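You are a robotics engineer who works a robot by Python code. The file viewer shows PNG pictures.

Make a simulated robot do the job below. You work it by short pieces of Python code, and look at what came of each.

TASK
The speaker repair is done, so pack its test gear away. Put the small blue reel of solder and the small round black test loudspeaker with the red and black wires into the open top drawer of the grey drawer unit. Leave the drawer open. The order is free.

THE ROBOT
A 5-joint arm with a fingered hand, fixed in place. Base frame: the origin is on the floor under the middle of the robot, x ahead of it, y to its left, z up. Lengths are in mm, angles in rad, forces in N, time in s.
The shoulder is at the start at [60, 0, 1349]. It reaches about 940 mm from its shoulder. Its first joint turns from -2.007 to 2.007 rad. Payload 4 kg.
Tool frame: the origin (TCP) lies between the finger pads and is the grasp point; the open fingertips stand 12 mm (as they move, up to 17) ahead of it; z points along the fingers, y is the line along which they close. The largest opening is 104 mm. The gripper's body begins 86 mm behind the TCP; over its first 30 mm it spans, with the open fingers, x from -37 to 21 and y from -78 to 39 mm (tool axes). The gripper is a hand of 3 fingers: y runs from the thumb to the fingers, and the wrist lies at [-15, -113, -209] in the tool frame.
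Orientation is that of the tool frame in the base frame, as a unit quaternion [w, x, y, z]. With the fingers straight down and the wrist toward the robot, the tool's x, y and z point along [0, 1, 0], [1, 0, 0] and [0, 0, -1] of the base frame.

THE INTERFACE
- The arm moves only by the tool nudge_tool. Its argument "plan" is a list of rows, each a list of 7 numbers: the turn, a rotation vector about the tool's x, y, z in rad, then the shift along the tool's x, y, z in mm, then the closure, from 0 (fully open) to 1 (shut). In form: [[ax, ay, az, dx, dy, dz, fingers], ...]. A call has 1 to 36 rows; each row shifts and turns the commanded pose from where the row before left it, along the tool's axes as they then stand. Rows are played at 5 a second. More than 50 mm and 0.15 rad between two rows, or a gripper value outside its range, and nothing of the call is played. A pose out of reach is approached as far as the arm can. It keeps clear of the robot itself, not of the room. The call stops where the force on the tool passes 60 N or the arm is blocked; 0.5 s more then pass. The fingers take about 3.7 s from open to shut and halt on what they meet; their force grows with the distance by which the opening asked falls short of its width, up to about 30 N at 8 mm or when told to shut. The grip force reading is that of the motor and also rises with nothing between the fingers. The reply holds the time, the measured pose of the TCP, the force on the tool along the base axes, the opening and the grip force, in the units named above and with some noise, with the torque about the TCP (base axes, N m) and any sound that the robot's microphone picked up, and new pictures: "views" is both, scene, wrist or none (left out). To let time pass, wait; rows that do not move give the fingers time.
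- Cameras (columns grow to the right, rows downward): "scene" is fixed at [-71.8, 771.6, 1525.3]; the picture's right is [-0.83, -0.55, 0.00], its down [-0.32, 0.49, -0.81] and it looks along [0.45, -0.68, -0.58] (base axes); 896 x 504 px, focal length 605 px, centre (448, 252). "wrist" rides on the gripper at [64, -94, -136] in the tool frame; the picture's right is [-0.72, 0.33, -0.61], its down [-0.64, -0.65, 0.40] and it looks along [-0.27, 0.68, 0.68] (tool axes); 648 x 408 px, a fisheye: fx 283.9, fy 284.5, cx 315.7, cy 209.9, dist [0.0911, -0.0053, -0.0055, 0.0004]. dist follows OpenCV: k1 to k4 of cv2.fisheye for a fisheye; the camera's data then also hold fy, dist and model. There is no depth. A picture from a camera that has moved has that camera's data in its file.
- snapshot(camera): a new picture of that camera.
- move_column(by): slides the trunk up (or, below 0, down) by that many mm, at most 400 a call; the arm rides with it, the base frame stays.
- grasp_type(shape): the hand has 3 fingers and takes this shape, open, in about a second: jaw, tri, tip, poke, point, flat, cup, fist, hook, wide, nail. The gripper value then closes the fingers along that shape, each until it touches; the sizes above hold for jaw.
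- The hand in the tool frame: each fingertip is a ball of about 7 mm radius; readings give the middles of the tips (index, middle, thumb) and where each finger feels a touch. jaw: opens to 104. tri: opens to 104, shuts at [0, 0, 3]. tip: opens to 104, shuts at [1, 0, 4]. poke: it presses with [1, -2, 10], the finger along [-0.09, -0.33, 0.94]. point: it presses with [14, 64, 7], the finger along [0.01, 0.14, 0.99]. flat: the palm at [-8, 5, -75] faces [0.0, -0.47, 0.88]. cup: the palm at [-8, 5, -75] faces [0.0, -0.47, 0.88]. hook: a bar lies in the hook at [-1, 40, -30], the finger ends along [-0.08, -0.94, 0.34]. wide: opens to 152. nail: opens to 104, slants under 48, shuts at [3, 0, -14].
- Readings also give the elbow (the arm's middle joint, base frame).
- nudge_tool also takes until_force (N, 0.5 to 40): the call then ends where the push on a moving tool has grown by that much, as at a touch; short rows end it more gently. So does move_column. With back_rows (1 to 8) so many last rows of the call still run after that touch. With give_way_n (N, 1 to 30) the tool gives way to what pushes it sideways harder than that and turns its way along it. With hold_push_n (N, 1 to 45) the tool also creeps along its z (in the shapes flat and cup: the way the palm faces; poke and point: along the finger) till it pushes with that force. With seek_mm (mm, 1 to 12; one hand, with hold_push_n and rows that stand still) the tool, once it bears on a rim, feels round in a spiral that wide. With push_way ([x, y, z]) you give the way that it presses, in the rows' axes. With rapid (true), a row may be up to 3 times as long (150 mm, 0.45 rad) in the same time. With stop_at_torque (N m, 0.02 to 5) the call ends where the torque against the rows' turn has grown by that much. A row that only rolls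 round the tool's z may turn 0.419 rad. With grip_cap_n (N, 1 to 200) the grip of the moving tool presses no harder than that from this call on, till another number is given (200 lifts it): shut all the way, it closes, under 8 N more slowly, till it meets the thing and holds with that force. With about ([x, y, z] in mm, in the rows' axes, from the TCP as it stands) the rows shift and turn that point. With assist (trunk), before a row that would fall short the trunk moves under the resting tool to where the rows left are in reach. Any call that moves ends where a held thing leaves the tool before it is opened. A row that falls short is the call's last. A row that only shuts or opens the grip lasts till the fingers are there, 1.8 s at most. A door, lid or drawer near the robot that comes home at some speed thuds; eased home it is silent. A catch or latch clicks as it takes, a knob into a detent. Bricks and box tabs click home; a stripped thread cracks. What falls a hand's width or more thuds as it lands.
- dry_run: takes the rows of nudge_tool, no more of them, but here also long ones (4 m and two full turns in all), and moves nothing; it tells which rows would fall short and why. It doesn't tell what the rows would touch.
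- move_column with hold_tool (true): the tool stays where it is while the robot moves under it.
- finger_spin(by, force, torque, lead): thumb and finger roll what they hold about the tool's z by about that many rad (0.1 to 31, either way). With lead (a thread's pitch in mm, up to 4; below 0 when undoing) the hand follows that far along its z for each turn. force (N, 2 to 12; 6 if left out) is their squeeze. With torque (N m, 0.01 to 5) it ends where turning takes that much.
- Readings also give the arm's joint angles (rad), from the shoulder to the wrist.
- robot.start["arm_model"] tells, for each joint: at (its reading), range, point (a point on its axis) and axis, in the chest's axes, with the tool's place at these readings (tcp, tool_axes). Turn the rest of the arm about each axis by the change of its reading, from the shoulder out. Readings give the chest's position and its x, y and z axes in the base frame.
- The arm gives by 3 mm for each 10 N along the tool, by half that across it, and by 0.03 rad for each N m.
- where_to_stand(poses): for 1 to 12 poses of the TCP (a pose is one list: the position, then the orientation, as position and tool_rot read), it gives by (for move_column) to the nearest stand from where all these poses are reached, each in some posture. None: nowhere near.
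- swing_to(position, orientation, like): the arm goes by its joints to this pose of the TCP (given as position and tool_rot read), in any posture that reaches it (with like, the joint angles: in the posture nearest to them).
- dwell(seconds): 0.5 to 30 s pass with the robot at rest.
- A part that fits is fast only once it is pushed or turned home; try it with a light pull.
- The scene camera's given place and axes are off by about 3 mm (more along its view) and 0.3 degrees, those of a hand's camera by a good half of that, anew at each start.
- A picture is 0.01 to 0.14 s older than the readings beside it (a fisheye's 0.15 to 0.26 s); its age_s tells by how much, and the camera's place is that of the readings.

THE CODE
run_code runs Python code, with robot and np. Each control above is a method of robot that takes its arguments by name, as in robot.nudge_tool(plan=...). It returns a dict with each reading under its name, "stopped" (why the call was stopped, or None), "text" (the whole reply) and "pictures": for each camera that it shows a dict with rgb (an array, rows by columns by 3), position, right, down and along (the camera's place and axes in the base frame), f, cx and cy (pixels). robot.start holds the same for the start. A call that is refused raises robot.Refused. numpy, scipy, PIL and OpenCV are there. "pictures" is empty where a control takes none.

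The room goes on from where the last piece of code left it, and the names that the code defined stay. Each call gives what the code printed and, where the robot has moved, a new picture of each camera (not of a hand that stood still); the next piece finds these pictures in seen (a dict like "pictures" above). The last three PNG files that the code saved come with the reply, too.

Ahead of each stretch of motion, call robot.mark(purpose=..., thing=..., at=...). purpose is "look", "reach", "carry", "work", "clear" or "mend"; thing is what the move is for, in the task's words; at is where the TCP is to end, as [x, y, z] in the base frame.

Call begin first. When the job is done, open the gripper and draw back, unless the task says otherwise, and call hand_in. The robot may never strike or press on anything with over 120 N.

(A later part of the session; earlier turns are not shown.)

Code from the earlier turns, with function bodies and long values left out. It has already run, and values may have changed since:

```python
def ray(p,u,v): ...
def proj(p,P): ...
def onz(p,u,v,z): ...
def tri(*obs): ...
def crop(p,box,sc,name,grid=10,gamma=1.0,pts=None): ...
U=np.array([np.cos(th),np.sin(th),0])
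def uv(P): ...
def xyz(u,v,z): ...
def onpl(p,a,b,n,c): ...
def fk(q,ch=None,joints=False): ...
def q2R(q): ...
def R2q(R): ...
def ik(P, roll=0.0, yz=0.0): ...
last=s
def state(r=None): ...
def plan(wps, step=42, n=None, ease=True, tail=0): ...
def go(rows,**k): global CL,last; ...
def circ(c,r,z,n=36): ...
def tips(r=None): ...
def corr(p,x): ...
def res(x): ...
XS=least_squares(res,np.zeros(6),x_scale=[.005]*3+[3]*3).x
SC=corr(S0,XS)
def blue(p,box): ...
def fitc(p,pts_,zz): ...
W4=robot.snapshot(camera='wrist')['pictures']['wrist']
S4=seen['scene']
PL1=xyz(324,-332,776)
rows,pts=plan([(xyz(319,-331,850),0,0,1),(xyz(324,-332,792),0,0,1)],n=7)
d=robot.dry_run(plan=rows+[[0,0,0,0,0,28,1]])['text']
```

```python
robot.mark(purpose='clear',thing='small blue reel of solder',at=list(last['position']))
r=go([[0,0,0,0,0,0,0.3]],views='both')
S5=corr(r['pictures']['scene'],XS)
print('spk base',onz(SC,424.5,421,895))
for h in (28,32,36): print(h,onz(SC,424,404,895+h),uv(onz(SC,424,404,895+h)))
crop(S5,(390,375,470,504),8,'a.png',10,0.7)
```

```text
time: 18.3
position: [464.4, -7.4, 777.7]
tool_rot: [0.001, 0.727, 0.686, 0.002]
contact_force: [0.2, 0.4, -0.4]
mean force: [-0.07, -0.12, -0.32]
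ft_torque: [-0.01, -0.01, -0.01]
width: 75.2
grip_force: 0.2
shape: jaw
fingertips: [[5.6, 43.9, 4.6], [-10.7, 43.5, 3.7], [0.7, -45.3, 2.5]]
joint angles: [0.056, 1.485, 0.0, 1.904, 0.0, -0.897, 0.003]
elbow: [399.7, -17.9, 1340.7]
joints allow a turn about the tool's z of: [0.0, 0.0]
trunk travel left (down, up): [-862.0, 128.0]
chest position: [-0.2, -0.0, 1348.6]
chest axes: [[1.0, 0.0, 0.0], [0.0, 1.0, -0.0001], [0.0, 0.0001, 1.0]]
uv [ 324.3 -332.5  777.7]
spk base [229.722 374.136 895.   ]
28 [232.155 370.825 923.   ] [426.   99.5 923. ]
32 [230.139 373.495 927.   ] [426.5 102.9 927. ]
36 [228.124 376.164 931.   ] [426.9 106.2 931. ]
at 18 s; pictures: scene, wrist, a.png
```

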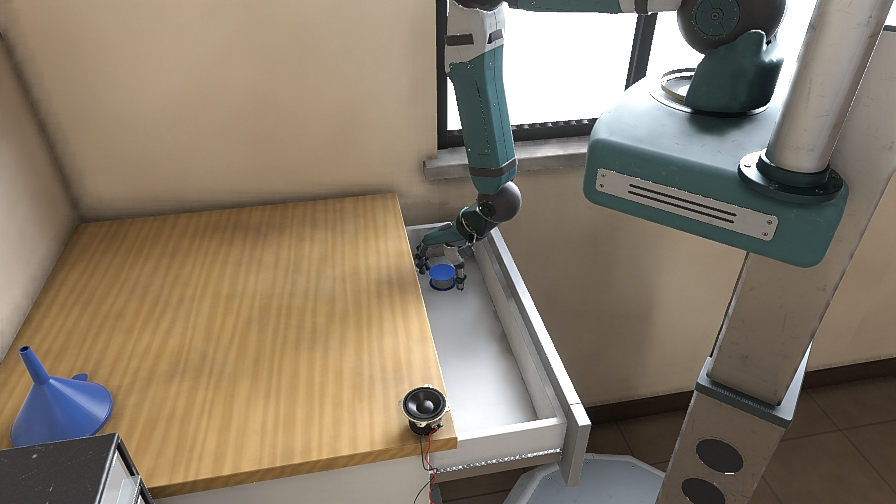

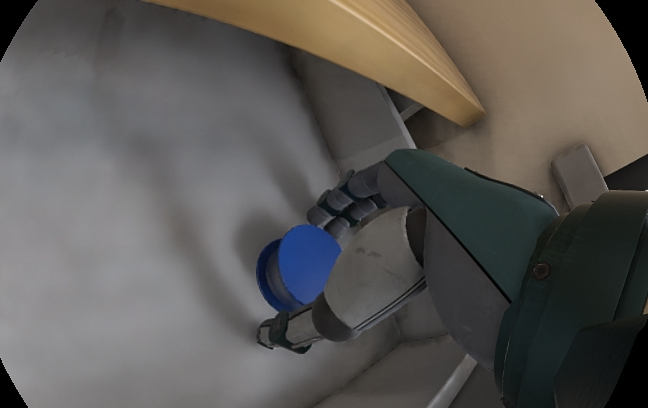

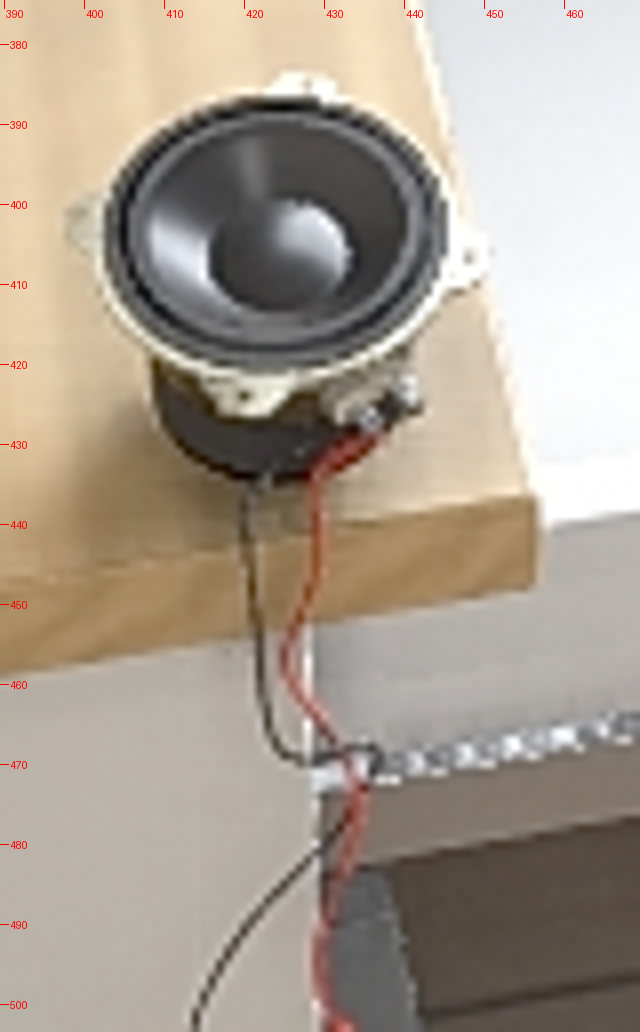

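```python
SPK=np.array([230,373.8,895])
rows,pts=plan([(xyz(319,-329,830),0,0,.3),(xyz(316,-312,925),0,0,.3),(xyz(365,-200,985),-0.03,0,.26),(xyz(410,10,995),-0.11,0,.21),(xyz(423,103,978),-0.15,0,.2)],step=42,tail=1)
print(pts);d=robot.dry_run(plan=rows)['text'];print(d)
if 'every row is in reach' in d:
    robot.mark(purpose='reach',thing='small round black test loudspeaker',at=[230,374,923])
    r=go(rows)
```

```text
[[ 322.8   -332.     790.9      0.058    1.45     1.944   -0.901    0.002
     0.   ]
 [ 320.2   -330.1    817.2      0.059    1.372    2.025   -0.902    0.
     0.   ]
 [ 317.2   -325.9    858.5      0.058    1.249    2.145   -0.898    0.
     0.   ]
 [ 316.3   -319.     900.8      0.047    1.118    2.257   -0.879    0.
     0.   ]
 [ 316.4   -308.6    931.2      0.029    1.019    2.34    -0.863   -0.
     0.   ]
 [ 326.9   -282.9    954.6     -0.04     0.941    2.41    -0.855   -0.006
     0.   ]
 [ 345.3   -245.4    973.4     -0.151    0.874    2.465   -0.843   -0.016
     0.   ]
 [ 362.7   -206.3    984.2     -0.269    0.834    2.496   -0.835   -0.028
     0.   ]
 [ 374.4   -170.4    987.7     -0.375    0.822    2.513   -0.839   -0.04
     0.   ]
 [ 384.    -132.4    990.5     -0.486    0.811    2.524   -0.84    -0.053
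     0.   ]
 [ 392.2    -93.     992.6     -0.602    0.802    2.527   -0.835   -0.068
     0.   ]
 [ 399.4    -53.     994.1     -0.718    0.795    2.52    -0.821   -0.084
     0.   ]
 [ 406.1    -13.2    994.9     -0.83     0.79     2.5     -0.797   -0.101
     0.   ]
 [ 412.6     25.7    994.3     -0.934    0.792    2.467   -0.766   -0.116
     0.   ]
 [ 418.2     64.4    987.7     -1.032    0.816    2.417   -0.741   -0.133
     0.   ]
 [ 421.5     90.1    981.3     -1.093    0.84     2.377   -0.725   -0.144
     0.   ]
 [ 423.     103.     978.      -1.122    0.852    2.355   -0.716   -0.15
     0.   ]]
every row is in reach
fingertips at the last pose, as now bent (base frame): [[238.0, 417.0, 972.0], [254.0, 411.0, 974.0], [215.0, 331.0, 974.0]]
time: 22.4
position: [228.5, 374.2, 977.9]
tool_rot: [0.043, 0.165, 0.985, -0.01]
contact_force: [0.2, -0.6, 0.6]
ft_torque: [0.02, 0.01, 0.01]
width: 85.0
grip_force: 0.1
shape: jaw
fingertips: [[5.4, 47.8, 4.3], [-10.7, 48.3, 4.4], [-0.8, -50.0, 3.1]]
joint angles: [-1.124, 0.852, 0.0, 2.342, 0.0, -0.696, -0.145]
elbow: [180.4, 252.1, 1544.9]
joints allow a turn about the tool's z of: [0.0, 0.0]
trunk travel left (down, up): [-862.0, 128.0]
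chest position: [-0.3, 0.1, 1348.5]
chest axes: [[1.0, 0.0, 0.0], [0.0, 1.0, -0.0002], [0.0, 0.0002, 1.0]]
uv [425.8 104.5 977.9]
at 22 s; pictures: scene, wrist
```

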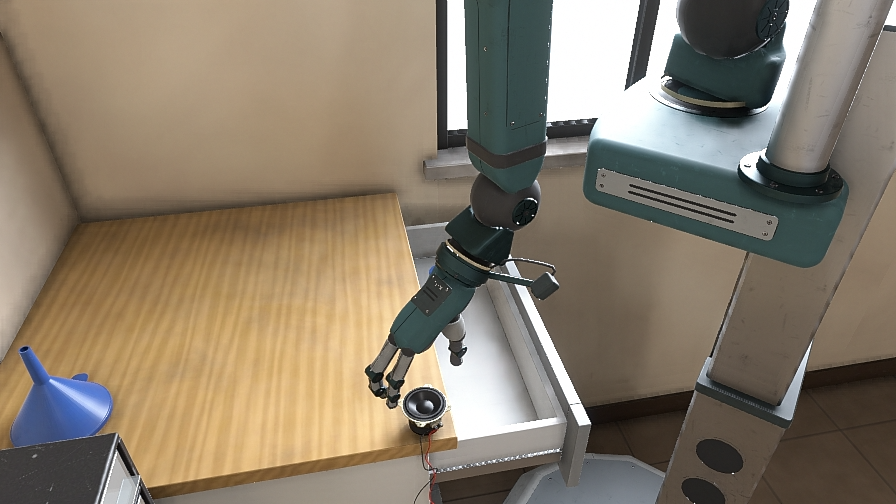

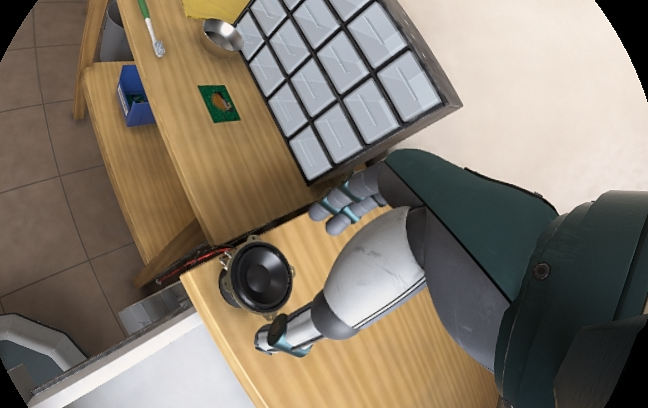

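```python
W6=robot.snapshot(camera='wrist')['pictures']['wrist'];S6=corr(robot.snapshot(camera='scene')['pictures']['scene'],XS)
crop(W6,(140,200,320,340),8,'a.png',10,0.6,circ(SPK,28.5,927)+circ(SPK,20.5,895))
crop(S6,(350,320,490,504),6,'b.png',10,0.8,tips())
crop(W6,(0,0,648,408),2.5,'c.png',0,0.8)
print(uv(W6['position']))
```

```text
[ 309.2  131.4 1108.5]
at 22 s; pictures: a.png, b.png, c.png
```

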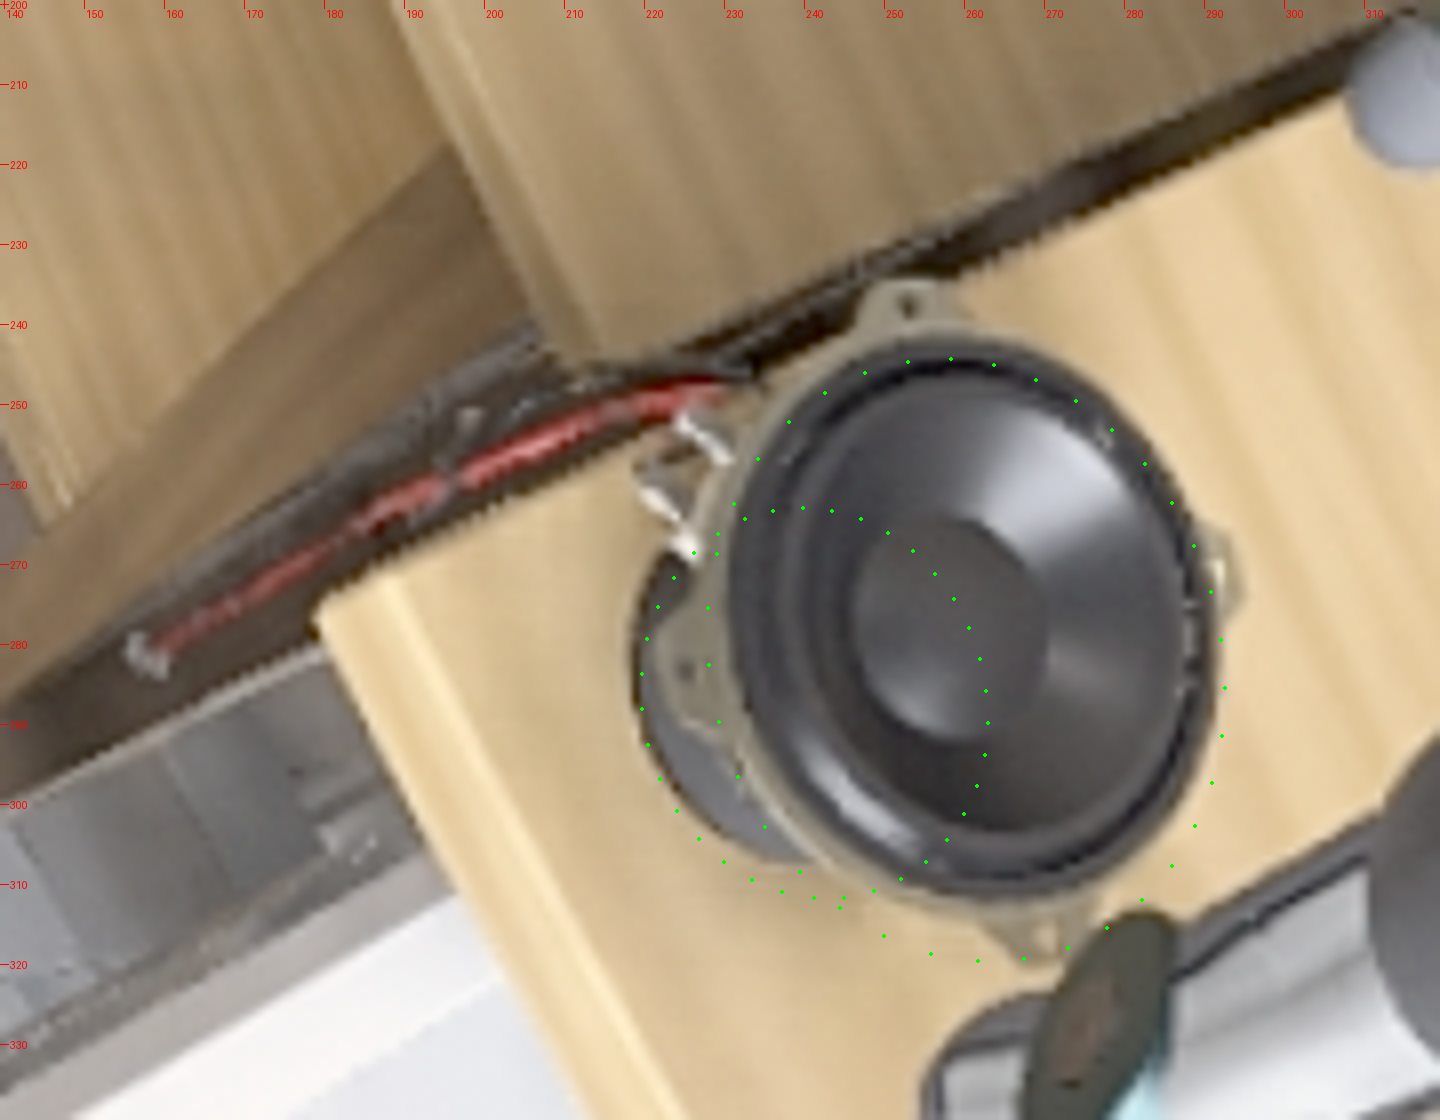

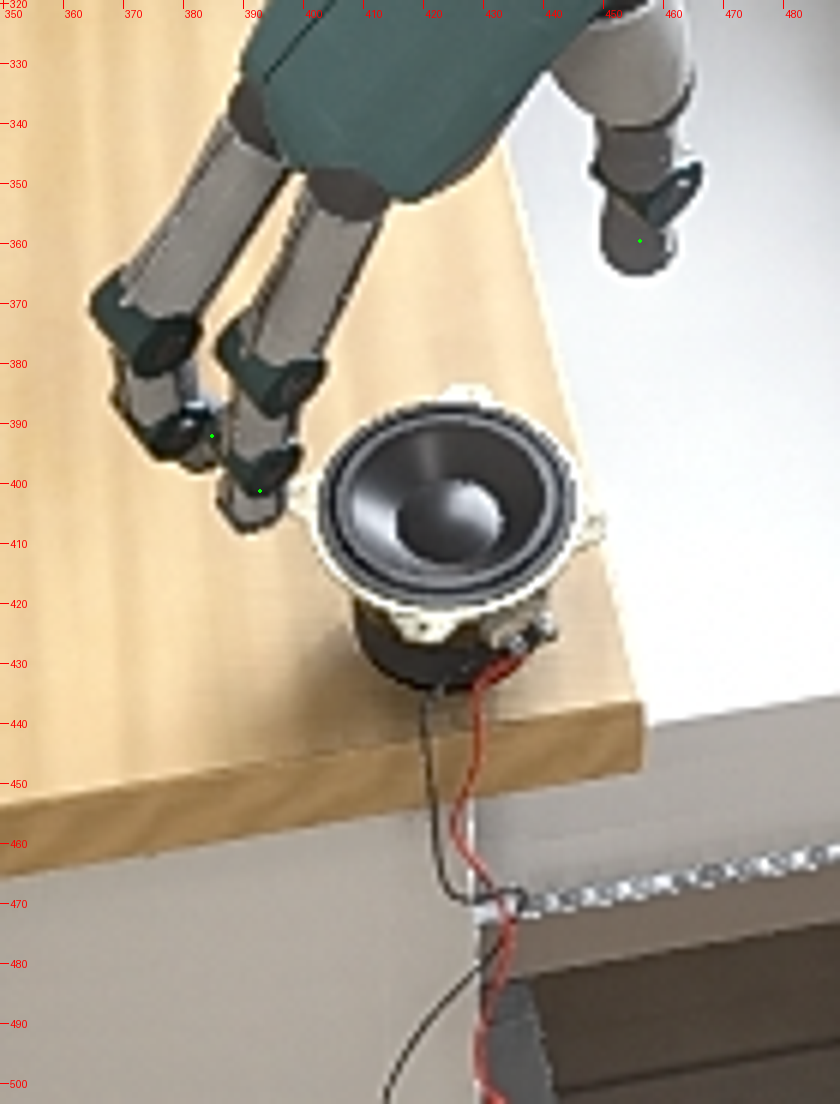

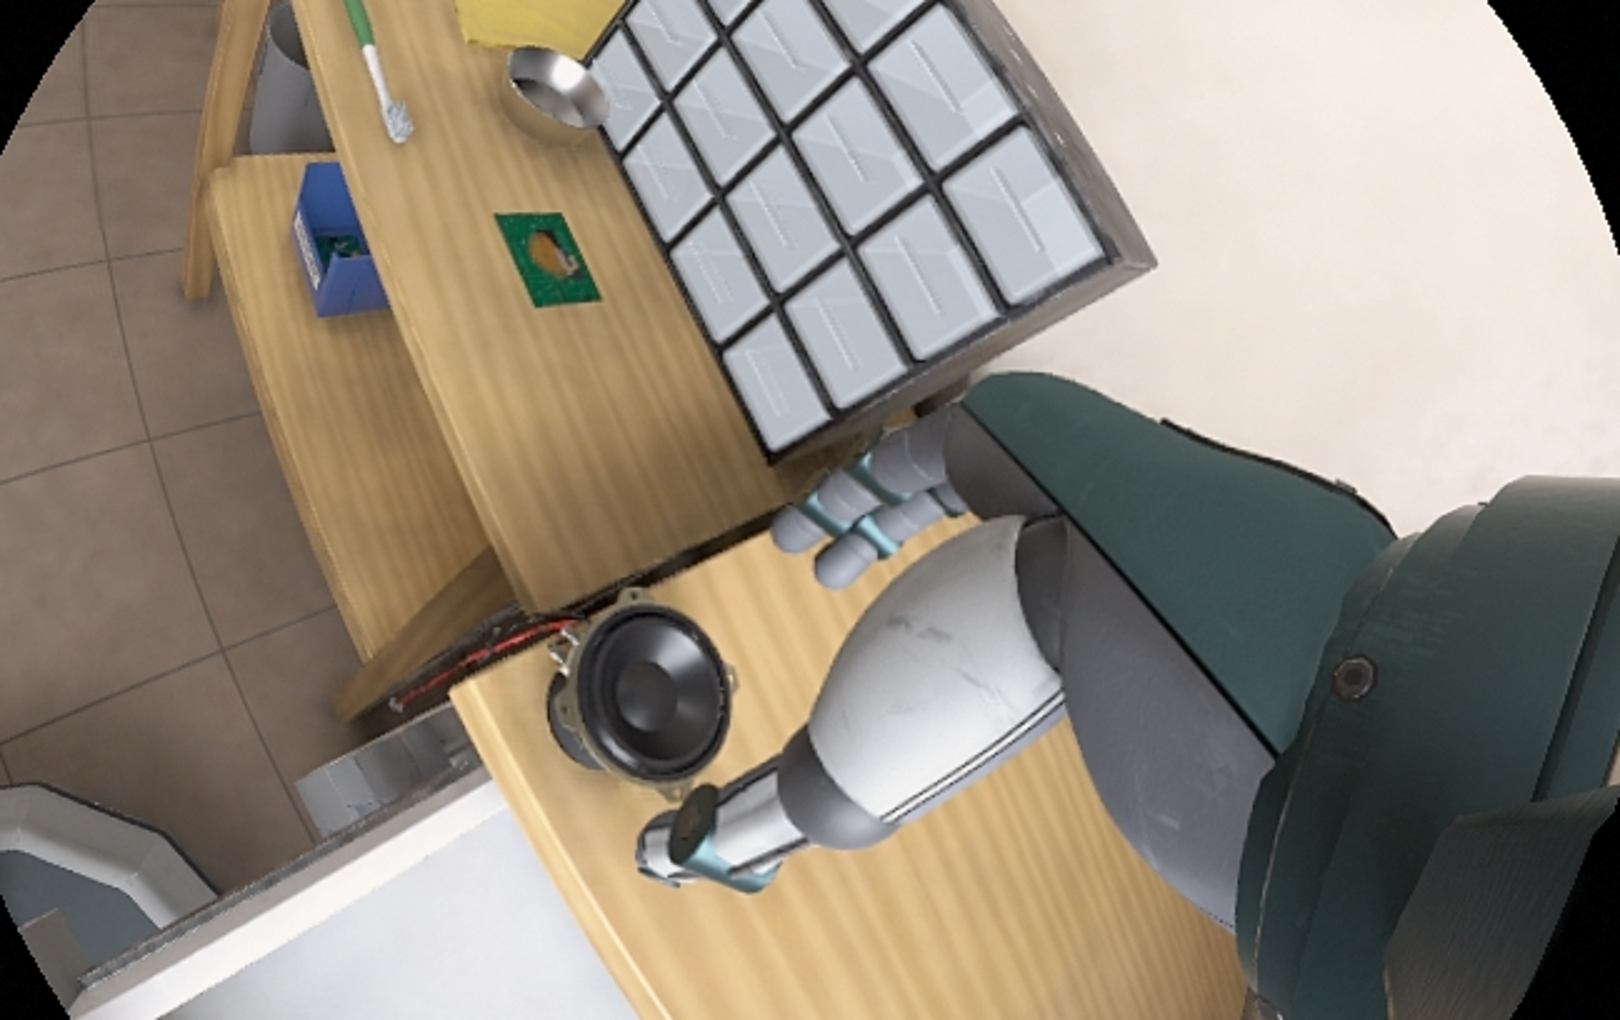

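```python
E=[]
for a,b in [((420,424),(253,237.5)),((448,407),(225,283)),((428,385),(268.5,316.5)),((399.7,401.8),(292.5,272))]:
    P,e=tri((S6,*a),(W6,*b));E.append(P);print(P,e)
E=np.array(E);c=E.mean(0);print(c,uv(c),np.degrees(np.arctan2(E[:,1]-c[1],E[:,0]-c[0])),np.linalg.norm(E-c,axis=1))
P,e=tri((S6,456.5,436),(W6,188,271));print('corner',uv(P),e)
for u in (410,420,425,435,445): print('wire end',u,uv(onpl(W6,157,281,U,u)))
print('cross',uv(tri((S6,434,470),(W6,195,260))[0]))
print('term',tri((S6,435.5,426.5),(W6,225,252)),tri((S6,440,424),(W6,220,260)))
```

```text
[214.1 402.9 929.7] [0.9, 0.9]
[200.8 362.5 929.4] [0.7, 0.7]
[240.1 348.6 930.4] [1.8, 1.8]
[255.7 389.1 928.8] [0.7, 0.7]
[227.675 375.775 929.575] [426.3 106.2 929.6] [ 116.586 -153.713  -65.429   25.43 ] [30.333 29.975 29.892 31.041]
corner [390.9 134.8 895.7] [0.4, 0.4]
wire end 410 [410.  143.7 728.8]
wire end 420 [420.  144.9 691.1]
wire end 425 [425.  145.5 672.3]
wire end 435 [435.  146.8 634.6]
wire end 445 [445.  148.  596.9]
cross [421.5 142.3 844.4]
term (array([200.7, 388.3, 918.2]), [1.8, 1.8]) (array([198.8, 381.4, 917. ]), [1.8, 1.8])
at 22 s; pictures: none, as the robot has not moved
```

```python
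SPK=np.array([227.8,375.7,895])
q,Rg,e=ik(SPK+[0,0,31],-0.15,0)
G2=SPK+[0,0,31.5]+1.0*Rg[:,0]
rows,pts=plan([(G2,-0.15,0,0.22)],n=5);print(pts)
robot.mark(purpose='reach',thing='small round black test loudspeaker',at=G2.tolist())
r=go(rows,views='both')
crop(r['pictures']['wrist'],(210,180,390,360),5,'a.png',10,0.7,circ(SPK,28,929.5)+tips())
crop(corr(r['pictures']['scene'],XS),(350,340,490,480),7,'b.png',10,0.8,circ(SPK,28,929.5)+tips())
```

```text
[[425.8   104.8   972.2    -1.124   0.871   2.334  -0.709  -0.146   0.   ]
 [425.8   105.3   960.7    -1.125   0.91    2.315  -0.731  -0.147   0.   ]
 [425.9   106.1   943.6    -1.127   0.969   2.285  -0.761  -0.148   0.   ]
 [425.9   106.7   932.1    -1.128   1.007   2.263  -0.779  -0.149   0.   ]
 [425.9   107.    926.4    -1.129   1.026   2.252  -0.788  -0.15    0.   ]]
time: 23.8
position: [228.2, 375.6, 923.6]
tool_rot: [0.044, 0.161, 0.986, -0.007]
contact_force: [0.1, 0.4, 1.2]
ft_torque: [0.02, -0.02, 0.01]
width: 84.1
grip_force: 0.0
shape: jaw
fingertips: [[5.4, 47.0, 5.0], [-10.9, 46.8, 4.5], [-0.4, -45.2, 3.5]]
joint angles: [-1.127, 1.031, 0.0, 2.251, 0.0, -0.791, -0.15]
elbow: [195.4, 280.2, 1494.2]
joints allow a turn about the tool's z of: [0.0, 0.0]
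trunk travel left (down, up): [-862.0, 128.0]
chest position: [-0.3, 0.3, 1348.6]
chest axes: [[1.0, 0.0, 0.0], [0.0, 1.0, -0.0003], [0.0, 0.0003, 1.0]]
uv [426.6 105.7 923.6]
at 24 s; pictures: scene, wrist, a.png, b.png
```

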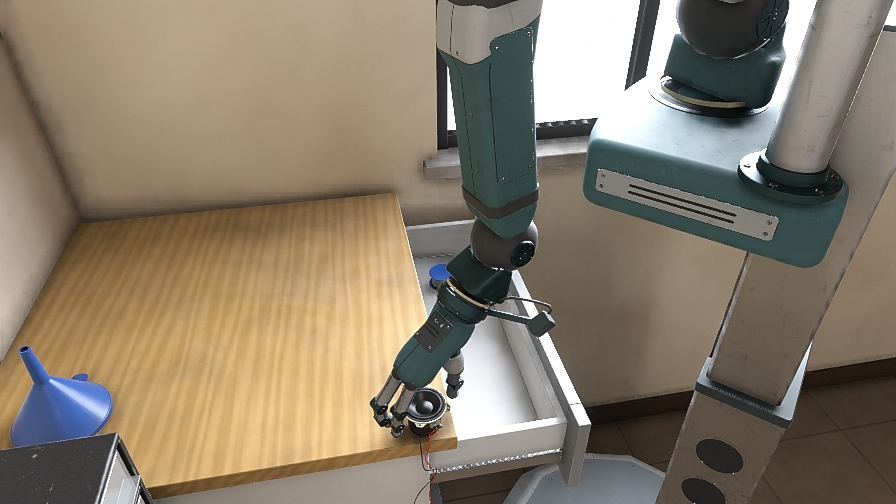

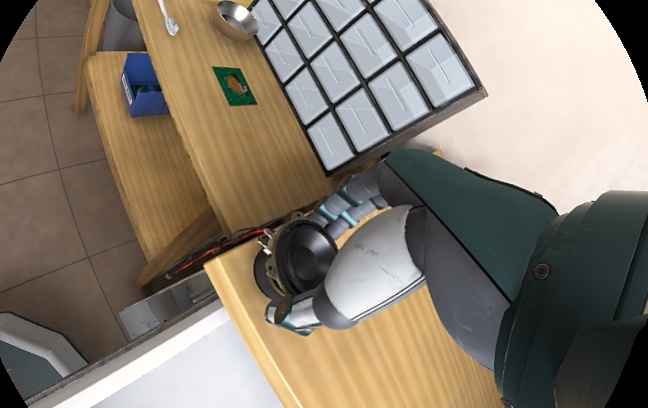

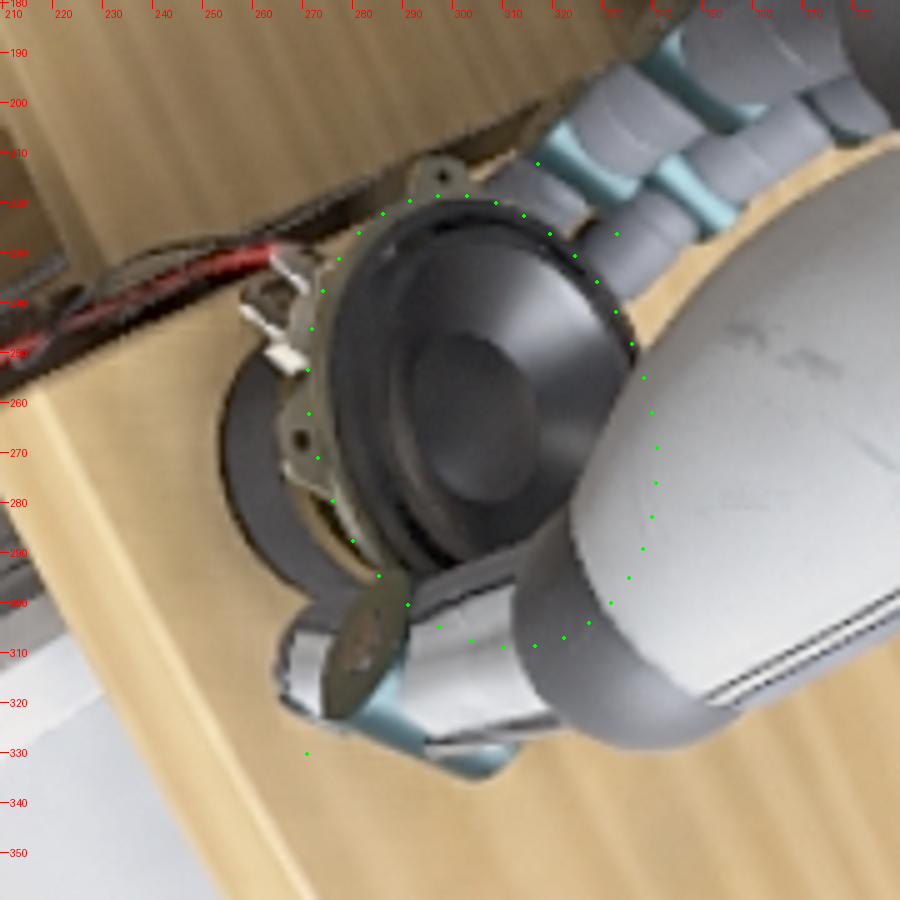

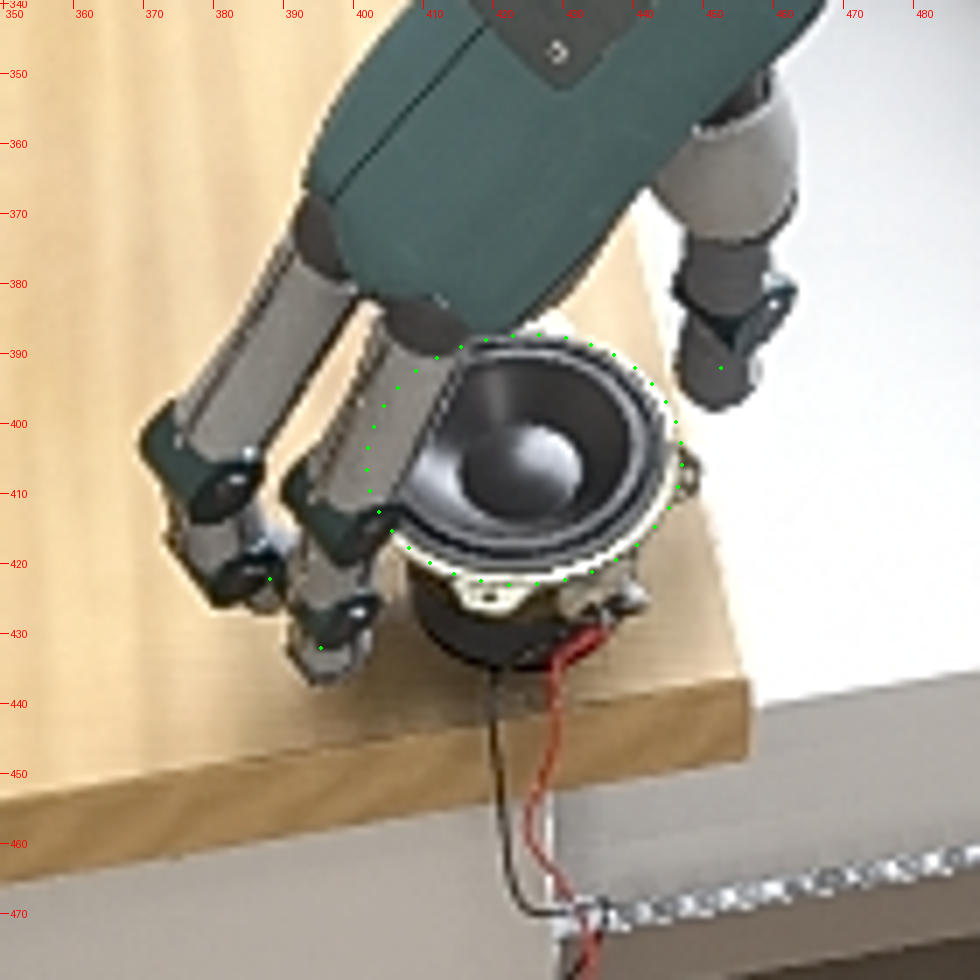

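```python
robot.mark(purpose='reach',thing='small round black test loudspeaker',at=G2.tolist())
r=go([[0,0,0,0,0,0,1.0],[0,0,0,0,0,0,1.0],[0,0,0,0,0,0,1.0]],grip_cap_n=12,views='both')
crop(r['pictures']['wrist'],(210,180,390,360),5,'a.png',10,0.7,circ(SPK,28,929.5)+tips())
crop(corr(r['pictures']['scene'],XS),(350,340,490,480),7,'b.png',10,0.8,circ(SPK,28,929.5)+tips())
```

```text
time: 26.5
position: [228.3, 375.6, 923.5]
tool_rot: [0.044, 0.161, 0.986, -0.007]
contact_force: [0.4, -0.5, -0.4]
mean force: [-0.09, -0.03, -0.09]
ft_torque: [0.04, -0.02, -0.01]
width: 40.0
grip_force: 9.3
shape: jaw
fingertips: [[5.5, 25.8, 3.8], [-10.7, 24.5, 4.3], [-0.3, -28.9, 2.6]]
touch: [[4.0, 23.7, -2.6], [-9.0, 21.2, 1.2], [-1.5, -26.5, -5.5]]
joint angles: [-1.127, 1.031, 0.0, 2.251, 0.0, -0.791, -0.15]
elbow: [195.4, 280.2, 1494.2]
joints allow a turn about the tool's z of: [0.0, 0.0]
trunk travel left (down, up): [-862.0, 128.0]
chest position: [-0.3, 0.3, 1348.5]
chest axes: [[1.0, 0.0, 0.0], [0.0, 1.0, -0.0003], [0.0, 0.0003, 1.0]]
uv [426.7 105.6 923.5]
at 27 s; pictures: scene, wrist, a.png, b.png
```

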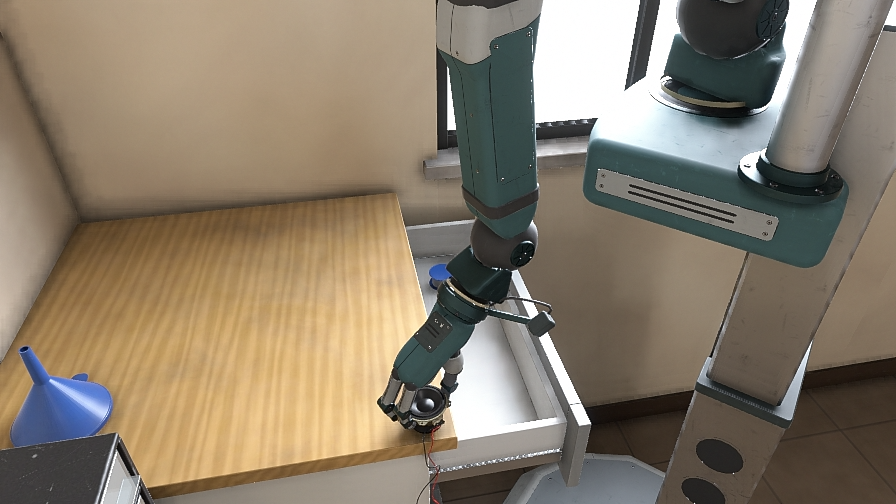

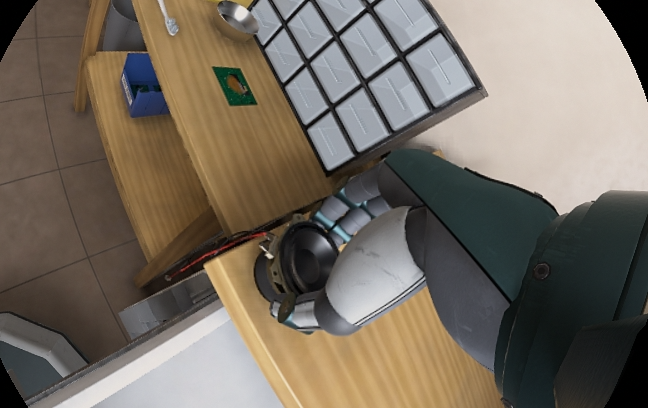

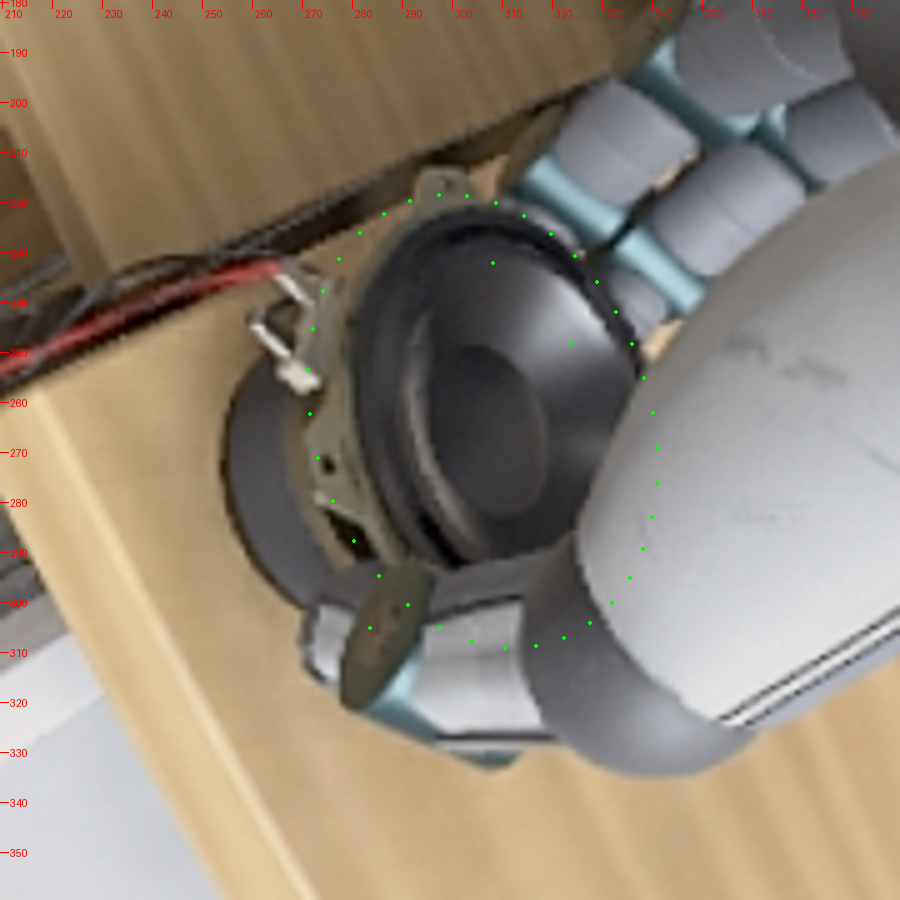

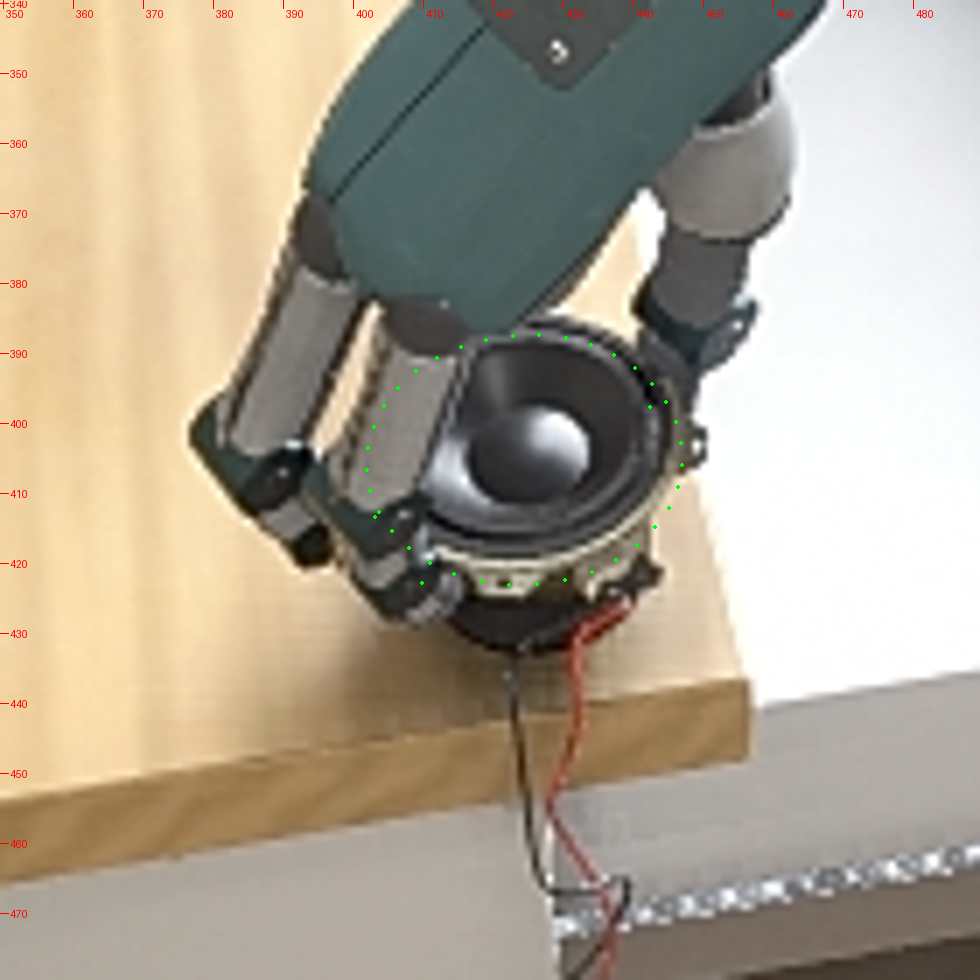

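```python
PL2=xyz(318,-225,789)
rows,pts=plan([(xyz(426,111,1000),-0.15,0,1),(xyz(418,110,1145),-0.15,-0.05,1)],step=30,tail=2)
print(pts);d=robot.dry_run(plan=rows)['text'];print(d)
if 'every row is in reach' in d:
    robot.mark(purpose='carry',thing='small round black test loudspeaker',at=PL2.tolist())
    r=go(rows)
```

```text
[[ 426.7    106.5    932.7     -1.127    1.005    2.263   -0.778   -0.15
     0.   ]
 [ 426.7    108.1    951.2     -1.131    0.944    2.295   -0.749   -0.15
     0.   ]
 [ 426.5    110.1    978.9     -1.136    0.85     2.34    -0.699   -0.15
     0.   ]
 [ 425.8    111.2   1006.6     -1.139    0.753    2.38    -0.642   -0.15
     0.   ]
 [ 424.8    111.8   1034.3     -1.141    0.654    2.413   -0.573   -0.15
     0.   ]
 [ 423.5    112.1   1062.      -1.143    0.553    2.437   -0.488   -0.15
     0.   ]
 [ 422.     111.9   1089.7     -1.144    0.451    2.453   -0.392   -0.15
     0.   ]
 [ 420.2    111.3   1117.3     -1.144    0.352    2.46    -0.287   -0.15
     0.   ]
 [ 418.8    110.5   1135.8     -1.143    0.287    2.46    -0.212   -0.15
     0.   ]
 [ 418.     110.    1145.      -1.143    0.256    2.459   -0.174   -0.15
     0.   ]]
every row is in reach
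fingertips at the last pose, as now bent (base frame): [[220.0, 399.0, 1141.0], [236.0, 393.0, 1143.0], [209.0, 345.0, 1145.0]]
time: 29.1
position: [217.3, 375.1, 1145.8]
tool_rot: [0.039, 0.148, 0.988, -0.032]
contact_force: [-0.1, -0.4, -2.4]
mean force: [0.35, -0.26, -1.24]
ft_torque: [0.0, 0.0, -0.01]
width: 40.1
grip_force: 11.9
shape: jaw
fingertips: [[5.5, 25.8, 3.8], [-10.7, 23.9, 3.8], [-0.3, -28.9, 2.6]]
touch: [[4.2, 24.0, -2.5], [-8.9, 20.8, 1.9], [-1.9, -25.7, -3.7]]
joint angles: [-1.148, 0.253, 0.0, 2.454, 0.0, -0.166, -0.152]
elbow: [108.5, 109.9, 1666.7]
joints allow a turn about the tool's z of: [0.0, 0.0]
trunk travel left (down, up): [-862.0, 128.0]
chest position: [-0.2, 0.3, 1348.5]
chest axes: [[1.0, 0.0, -0.0001], [0.0, 1.0, -0.0003], [0.0001, 0.0003, 1.0]]
uv [ 418.5  113.  1145.8]
at 29 s; pictures: scene, wrist
```

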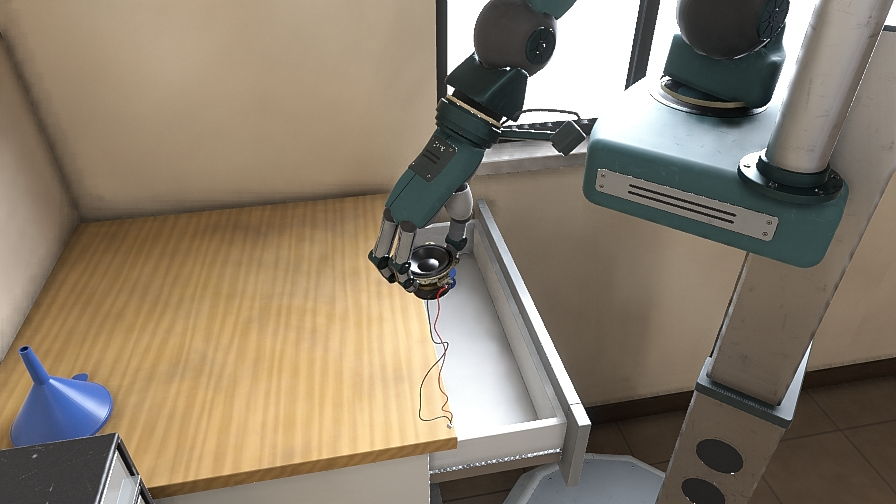

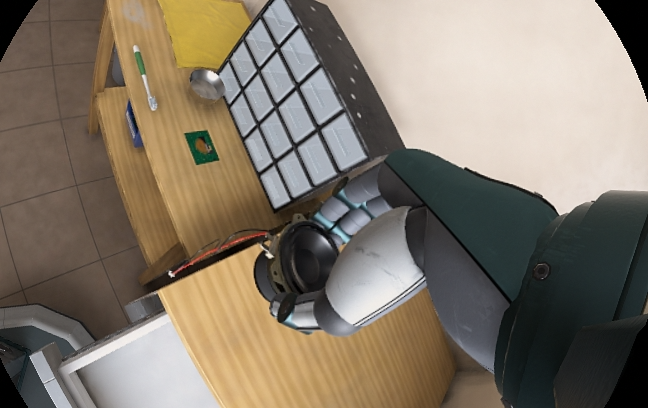

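```python
W7=robot.snapshot(camera='wrist')['pictures']['wrist'];S7=corr(robot.snapshot(camera='scene')['pictures']['scene'],XS)
crop(W7,(140,200,320,340),6,'a.png',10,0.6)
crop(S7,(380,240,490,450),5,'b.png',10,0.8,tips())
P,e=tri((corr(seen['scene'],XS),449.5,426),(seen['wrist'],171,273));print(uv(P),e)
for z in (1150,1200,1250): print([ (onz(SC,*q,z).round()) for q in [(586,160),(600,125),(660,78),(830,205)]])
print(proj(SC,[60,0,1249]))
```

```text
[402.5 147.6 934.4] [0.3, 0.3]
[array([ 178.,   67., 1150.]), array([ 206.,  -49., 1150.]), array([ 195., -294., 1150.]), array([-108.,   12., 1150.])]
[array([ 145.,  161., 1200.]), array([ 169.,   61., 1200.]), array([ 159., -151., 1200.]), array([-103.,  114., 1200.])]
[array([ 112.,  255., 1250.]), array([ 132.,  170., 1250.]), array([ 124.,   -9., 1250.]), array([ -98.,  215., 1250.])]
[708.859  91.41 ]
at 29 s; pictures: a.png, b.png
```

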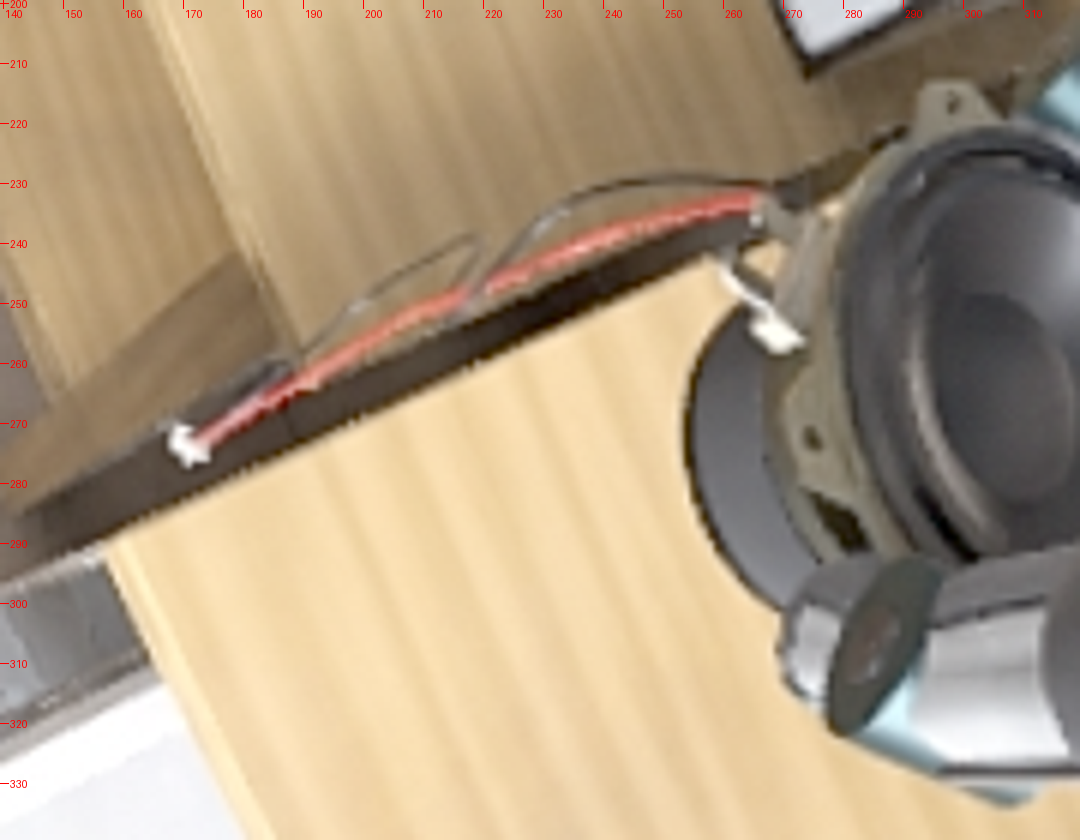

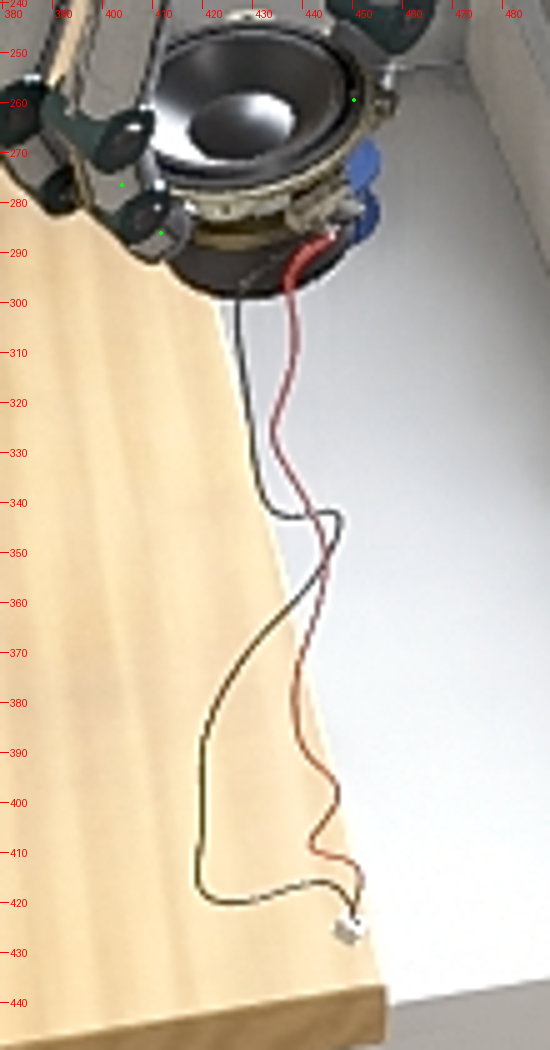

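```python
rows,pts=plan([(xyz(358,55,1115),-0.15,-0.25,1),(xyz(330,-10,1055),-0.15,-0.3,1),(xyz(322,-55,1000),-0.15,-0.25,1)],step=26,tail=2)
print(pts);d=robot.dry_run(plan=rows)['text'];print(d)
for P,yz in [((320,-110,950),-0.15),((316,-170,895),-0.06),((314,-215,845),0),((318,-240,800),0)]: print(ik(xyz(*P),-0.15,yz)[0])
```

```text
[[ 412.9    108.1   1144.5     -1.143    0.25     2.46    -0.144   -0.152
     0.   ]
 [ 402.2     98.3   1141.      -1.129    0.24     2.473   -0.105   -0.151
     0.   ]
 [ 386.9     83.8   1134.1     -1.106    0.235    2.494   -0.063   -0.151
     0.   ]
 [ 372.6     69.6   1125.5     -1.081    0.238    2.518   -0.045   -0.15
     0.   ]
 [ 359.1     56.1   1115.8     -1.054    0.249    2.549   -0.055   -0.15
     0.   ]
 [ 347.9     41.4   1103.9     -1.018    0.272    2.58    -0.088   -0.15
     0.   ]
 [ 340.1     24.2   1088.8     -0.969    0.317    2.6     -0.136   -0.15
     0.   ]
 [ 334.6      6.4   1071.8     -0.914    0.377    2.612   -0.195   -0.15
     0.   ]
 [ 329.9    -10.3   1054.7     -0.859    0.443    2.619   -0.264   -0.15
     0.   ]
 [ 325.9    -25.6   1037.4     -0.806    0.515    2.624   -0.348   -0.15
     0.   ]
 [ 323.3    -40.5   1019.1     -0.753    0.596    2.625   -0.449   -0.15
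     0.   ]
 [ 322.3    -50.2   1006.5     -0.719    0.656    2.622   -0.523   -0.15
     0.   ]
 [ 322.     -55.    1000.      -0.702    0.687    2.618   -0.56    -0.15
     0.   ]]
would fall short: row 6, 7, 8, 10, 11 (row 6: joint 3 at its end (1 is at the shoulder); short by 17.0 mm and 0.035 rad; the last pose is in reach with the trunk moved by 50.0 mm; with assist the robot looks for a place from which the rows are in reach)
fingertips at the last pose, as now bent (base frame): [[279.0, 207.0, 991.0], [290.0, 194.0, 992.0], [247.0, 164.0, 1006.0]]
[-0.509  0.937  0.     2.565  0.    -0.86  -0.15 ]
[-0.313  1.176  0.     2.432  0.    -1.056 -0.15 ]
[-0.185  1.35   0.     2.271  0.    -1.131 -0.15 ]
[-0.131  1.466  0.     2.11   0.    -1.085 -0.15 ]
at 29 s; pictures: scene, wrist
```

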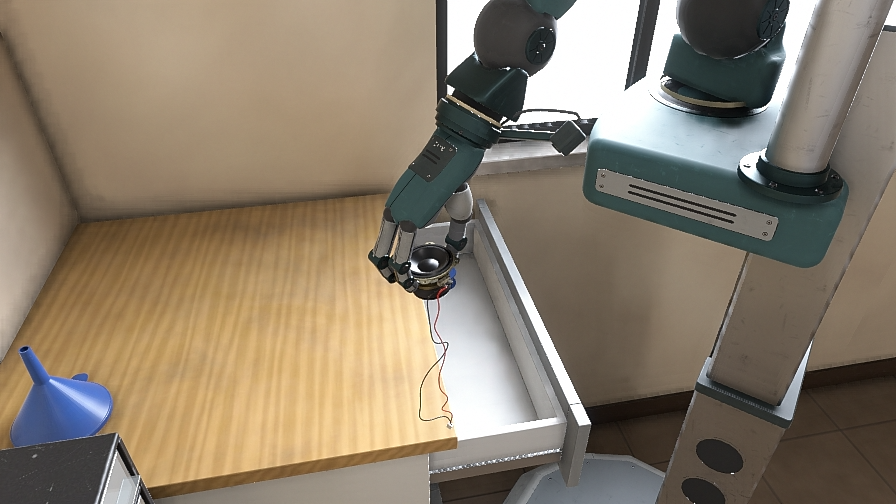

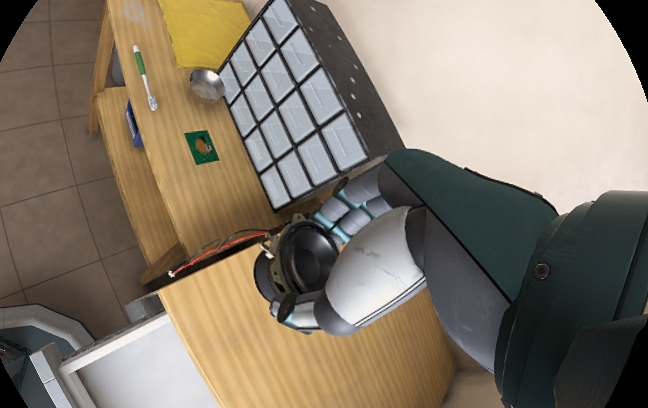

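```python
rows,pts=plan([(xyz(362,55,1115),-0.15,-0.27,1),(xyz(345,-10,1058),-0.15,-0.37,1),(xyz(340,-55,1003),-0.15,-0.32,1)],step=24,tail=3)
print(pts);d=robot.dry_run(plan=rows)['text'];print(d)
if 'every row is in reach' in d:
    robot.mark(purpose='carry',thing='small round black test loudspeaker',at=xyz(318,-240,789).tolist())
    r=go(rows,views='both')
    crop(corr(r['pictures']['scene'],XS),(400,200,580,450),4,'b.png',10,0.8,tips())
```

```text
[[ 413.4    107.9   1144.4     -1.142    0.25     2.459   -0.144   -0.152
     0.   ]
 [ 403.4     97.8   1141.      -1.127    0.242    2.47    -0.104   -0.151
     0.   ]
 [ 389.1     83.2   1134.1     -1.103    0.239    2.487   -0.058   -0.151
     0.   ]
 [ 375.8     69.4   1125.7     -1.077    0.245    2.504   -0.03    -0.15
     0.   ]
 [ 363.4     56.4   1116.2     -1.051    0.259    2.523   -0.02    -0.15
     0.   ]
 [ 354.      42.2   1104.6     -1.016    0.286    2.535   -0.022   -0.15
     0.   ]
 [ 349.3     24.6   1090.1     -0.965    0.334    2.534   -0.033   -0.15
     0.   ]
 [ 347.       6.2   1073.8     -0.908    0.393    2.526   -0.057   -0.15
     0.   ]
 [ 344.9    -10.8   1057.2     -0.853    0.453    2.524   -0.104   -0.15
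     0.   ]
 [ 342.4    -26.1   1040.1     -0.803    0.514    2.527   -0.174   -0.15
     0.   ]
 [ 340.8    -40.9   1022.      -0.754    0.583    2.528   -0.262   -0.15
     0.   ]
 [ 340.2    -50.4   1009.4     -0.722    0.633    2.529   -0.331   -0.15
     0.   ]
 [ 340.     -55.    1003.      -0.706    0.66     2.528   -0.369   -0.15
     0.   ]]
every row is in reach
fingertips at the last pose, as now bent (base frame): [[291.0, 219.0, 992.0], [303.0, 206.0, 993.0], [260.0, 177.0, 1011.0]]
time: 32.5
position: [279.3, 198.2, 1004.7]
tool_rot: [-0.035, 0.352, 0.922, -0.159]
contact_force: [0.6, 0.1, -1.1]
mean force: [0.33, 0.1, -1.36]
ft_torque: [-0.02, 0.01, 0.01]
width: 40.1
grip_force: 12.4
shape: jaw
fingertips: [[5.5, 25.8, 3.8], [-10.7, 23.9, 3.8], [-0.3, -28.9, 2.6]]
touch: [[4.3, 24.6, -2.4], [-9.5, 21.5, 2.3], [-1.8, -26.2, -4.4]]
joint angles: [-0.703, 0.656, 0.0, 2.539, 0.0, -0.38, -0.152]
elbow: [240.6, 152.8, 1595.8]
joints allow a turn about the tool's z of: [0.0, 0.0]
trunk travel left (down, up): [-862.0, 128.0]
chest position: [-0.2, 0.1, 1348.5]
chest axes: [[1.0, 0.0, -0.0001], [0.0, 1.0, -0.0002], [0.0001, 0.0002, 1.0]]
uv [ 337.8  -56.2 1004.7]
at 33 s; pictures: scene, wrist, b.png
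```

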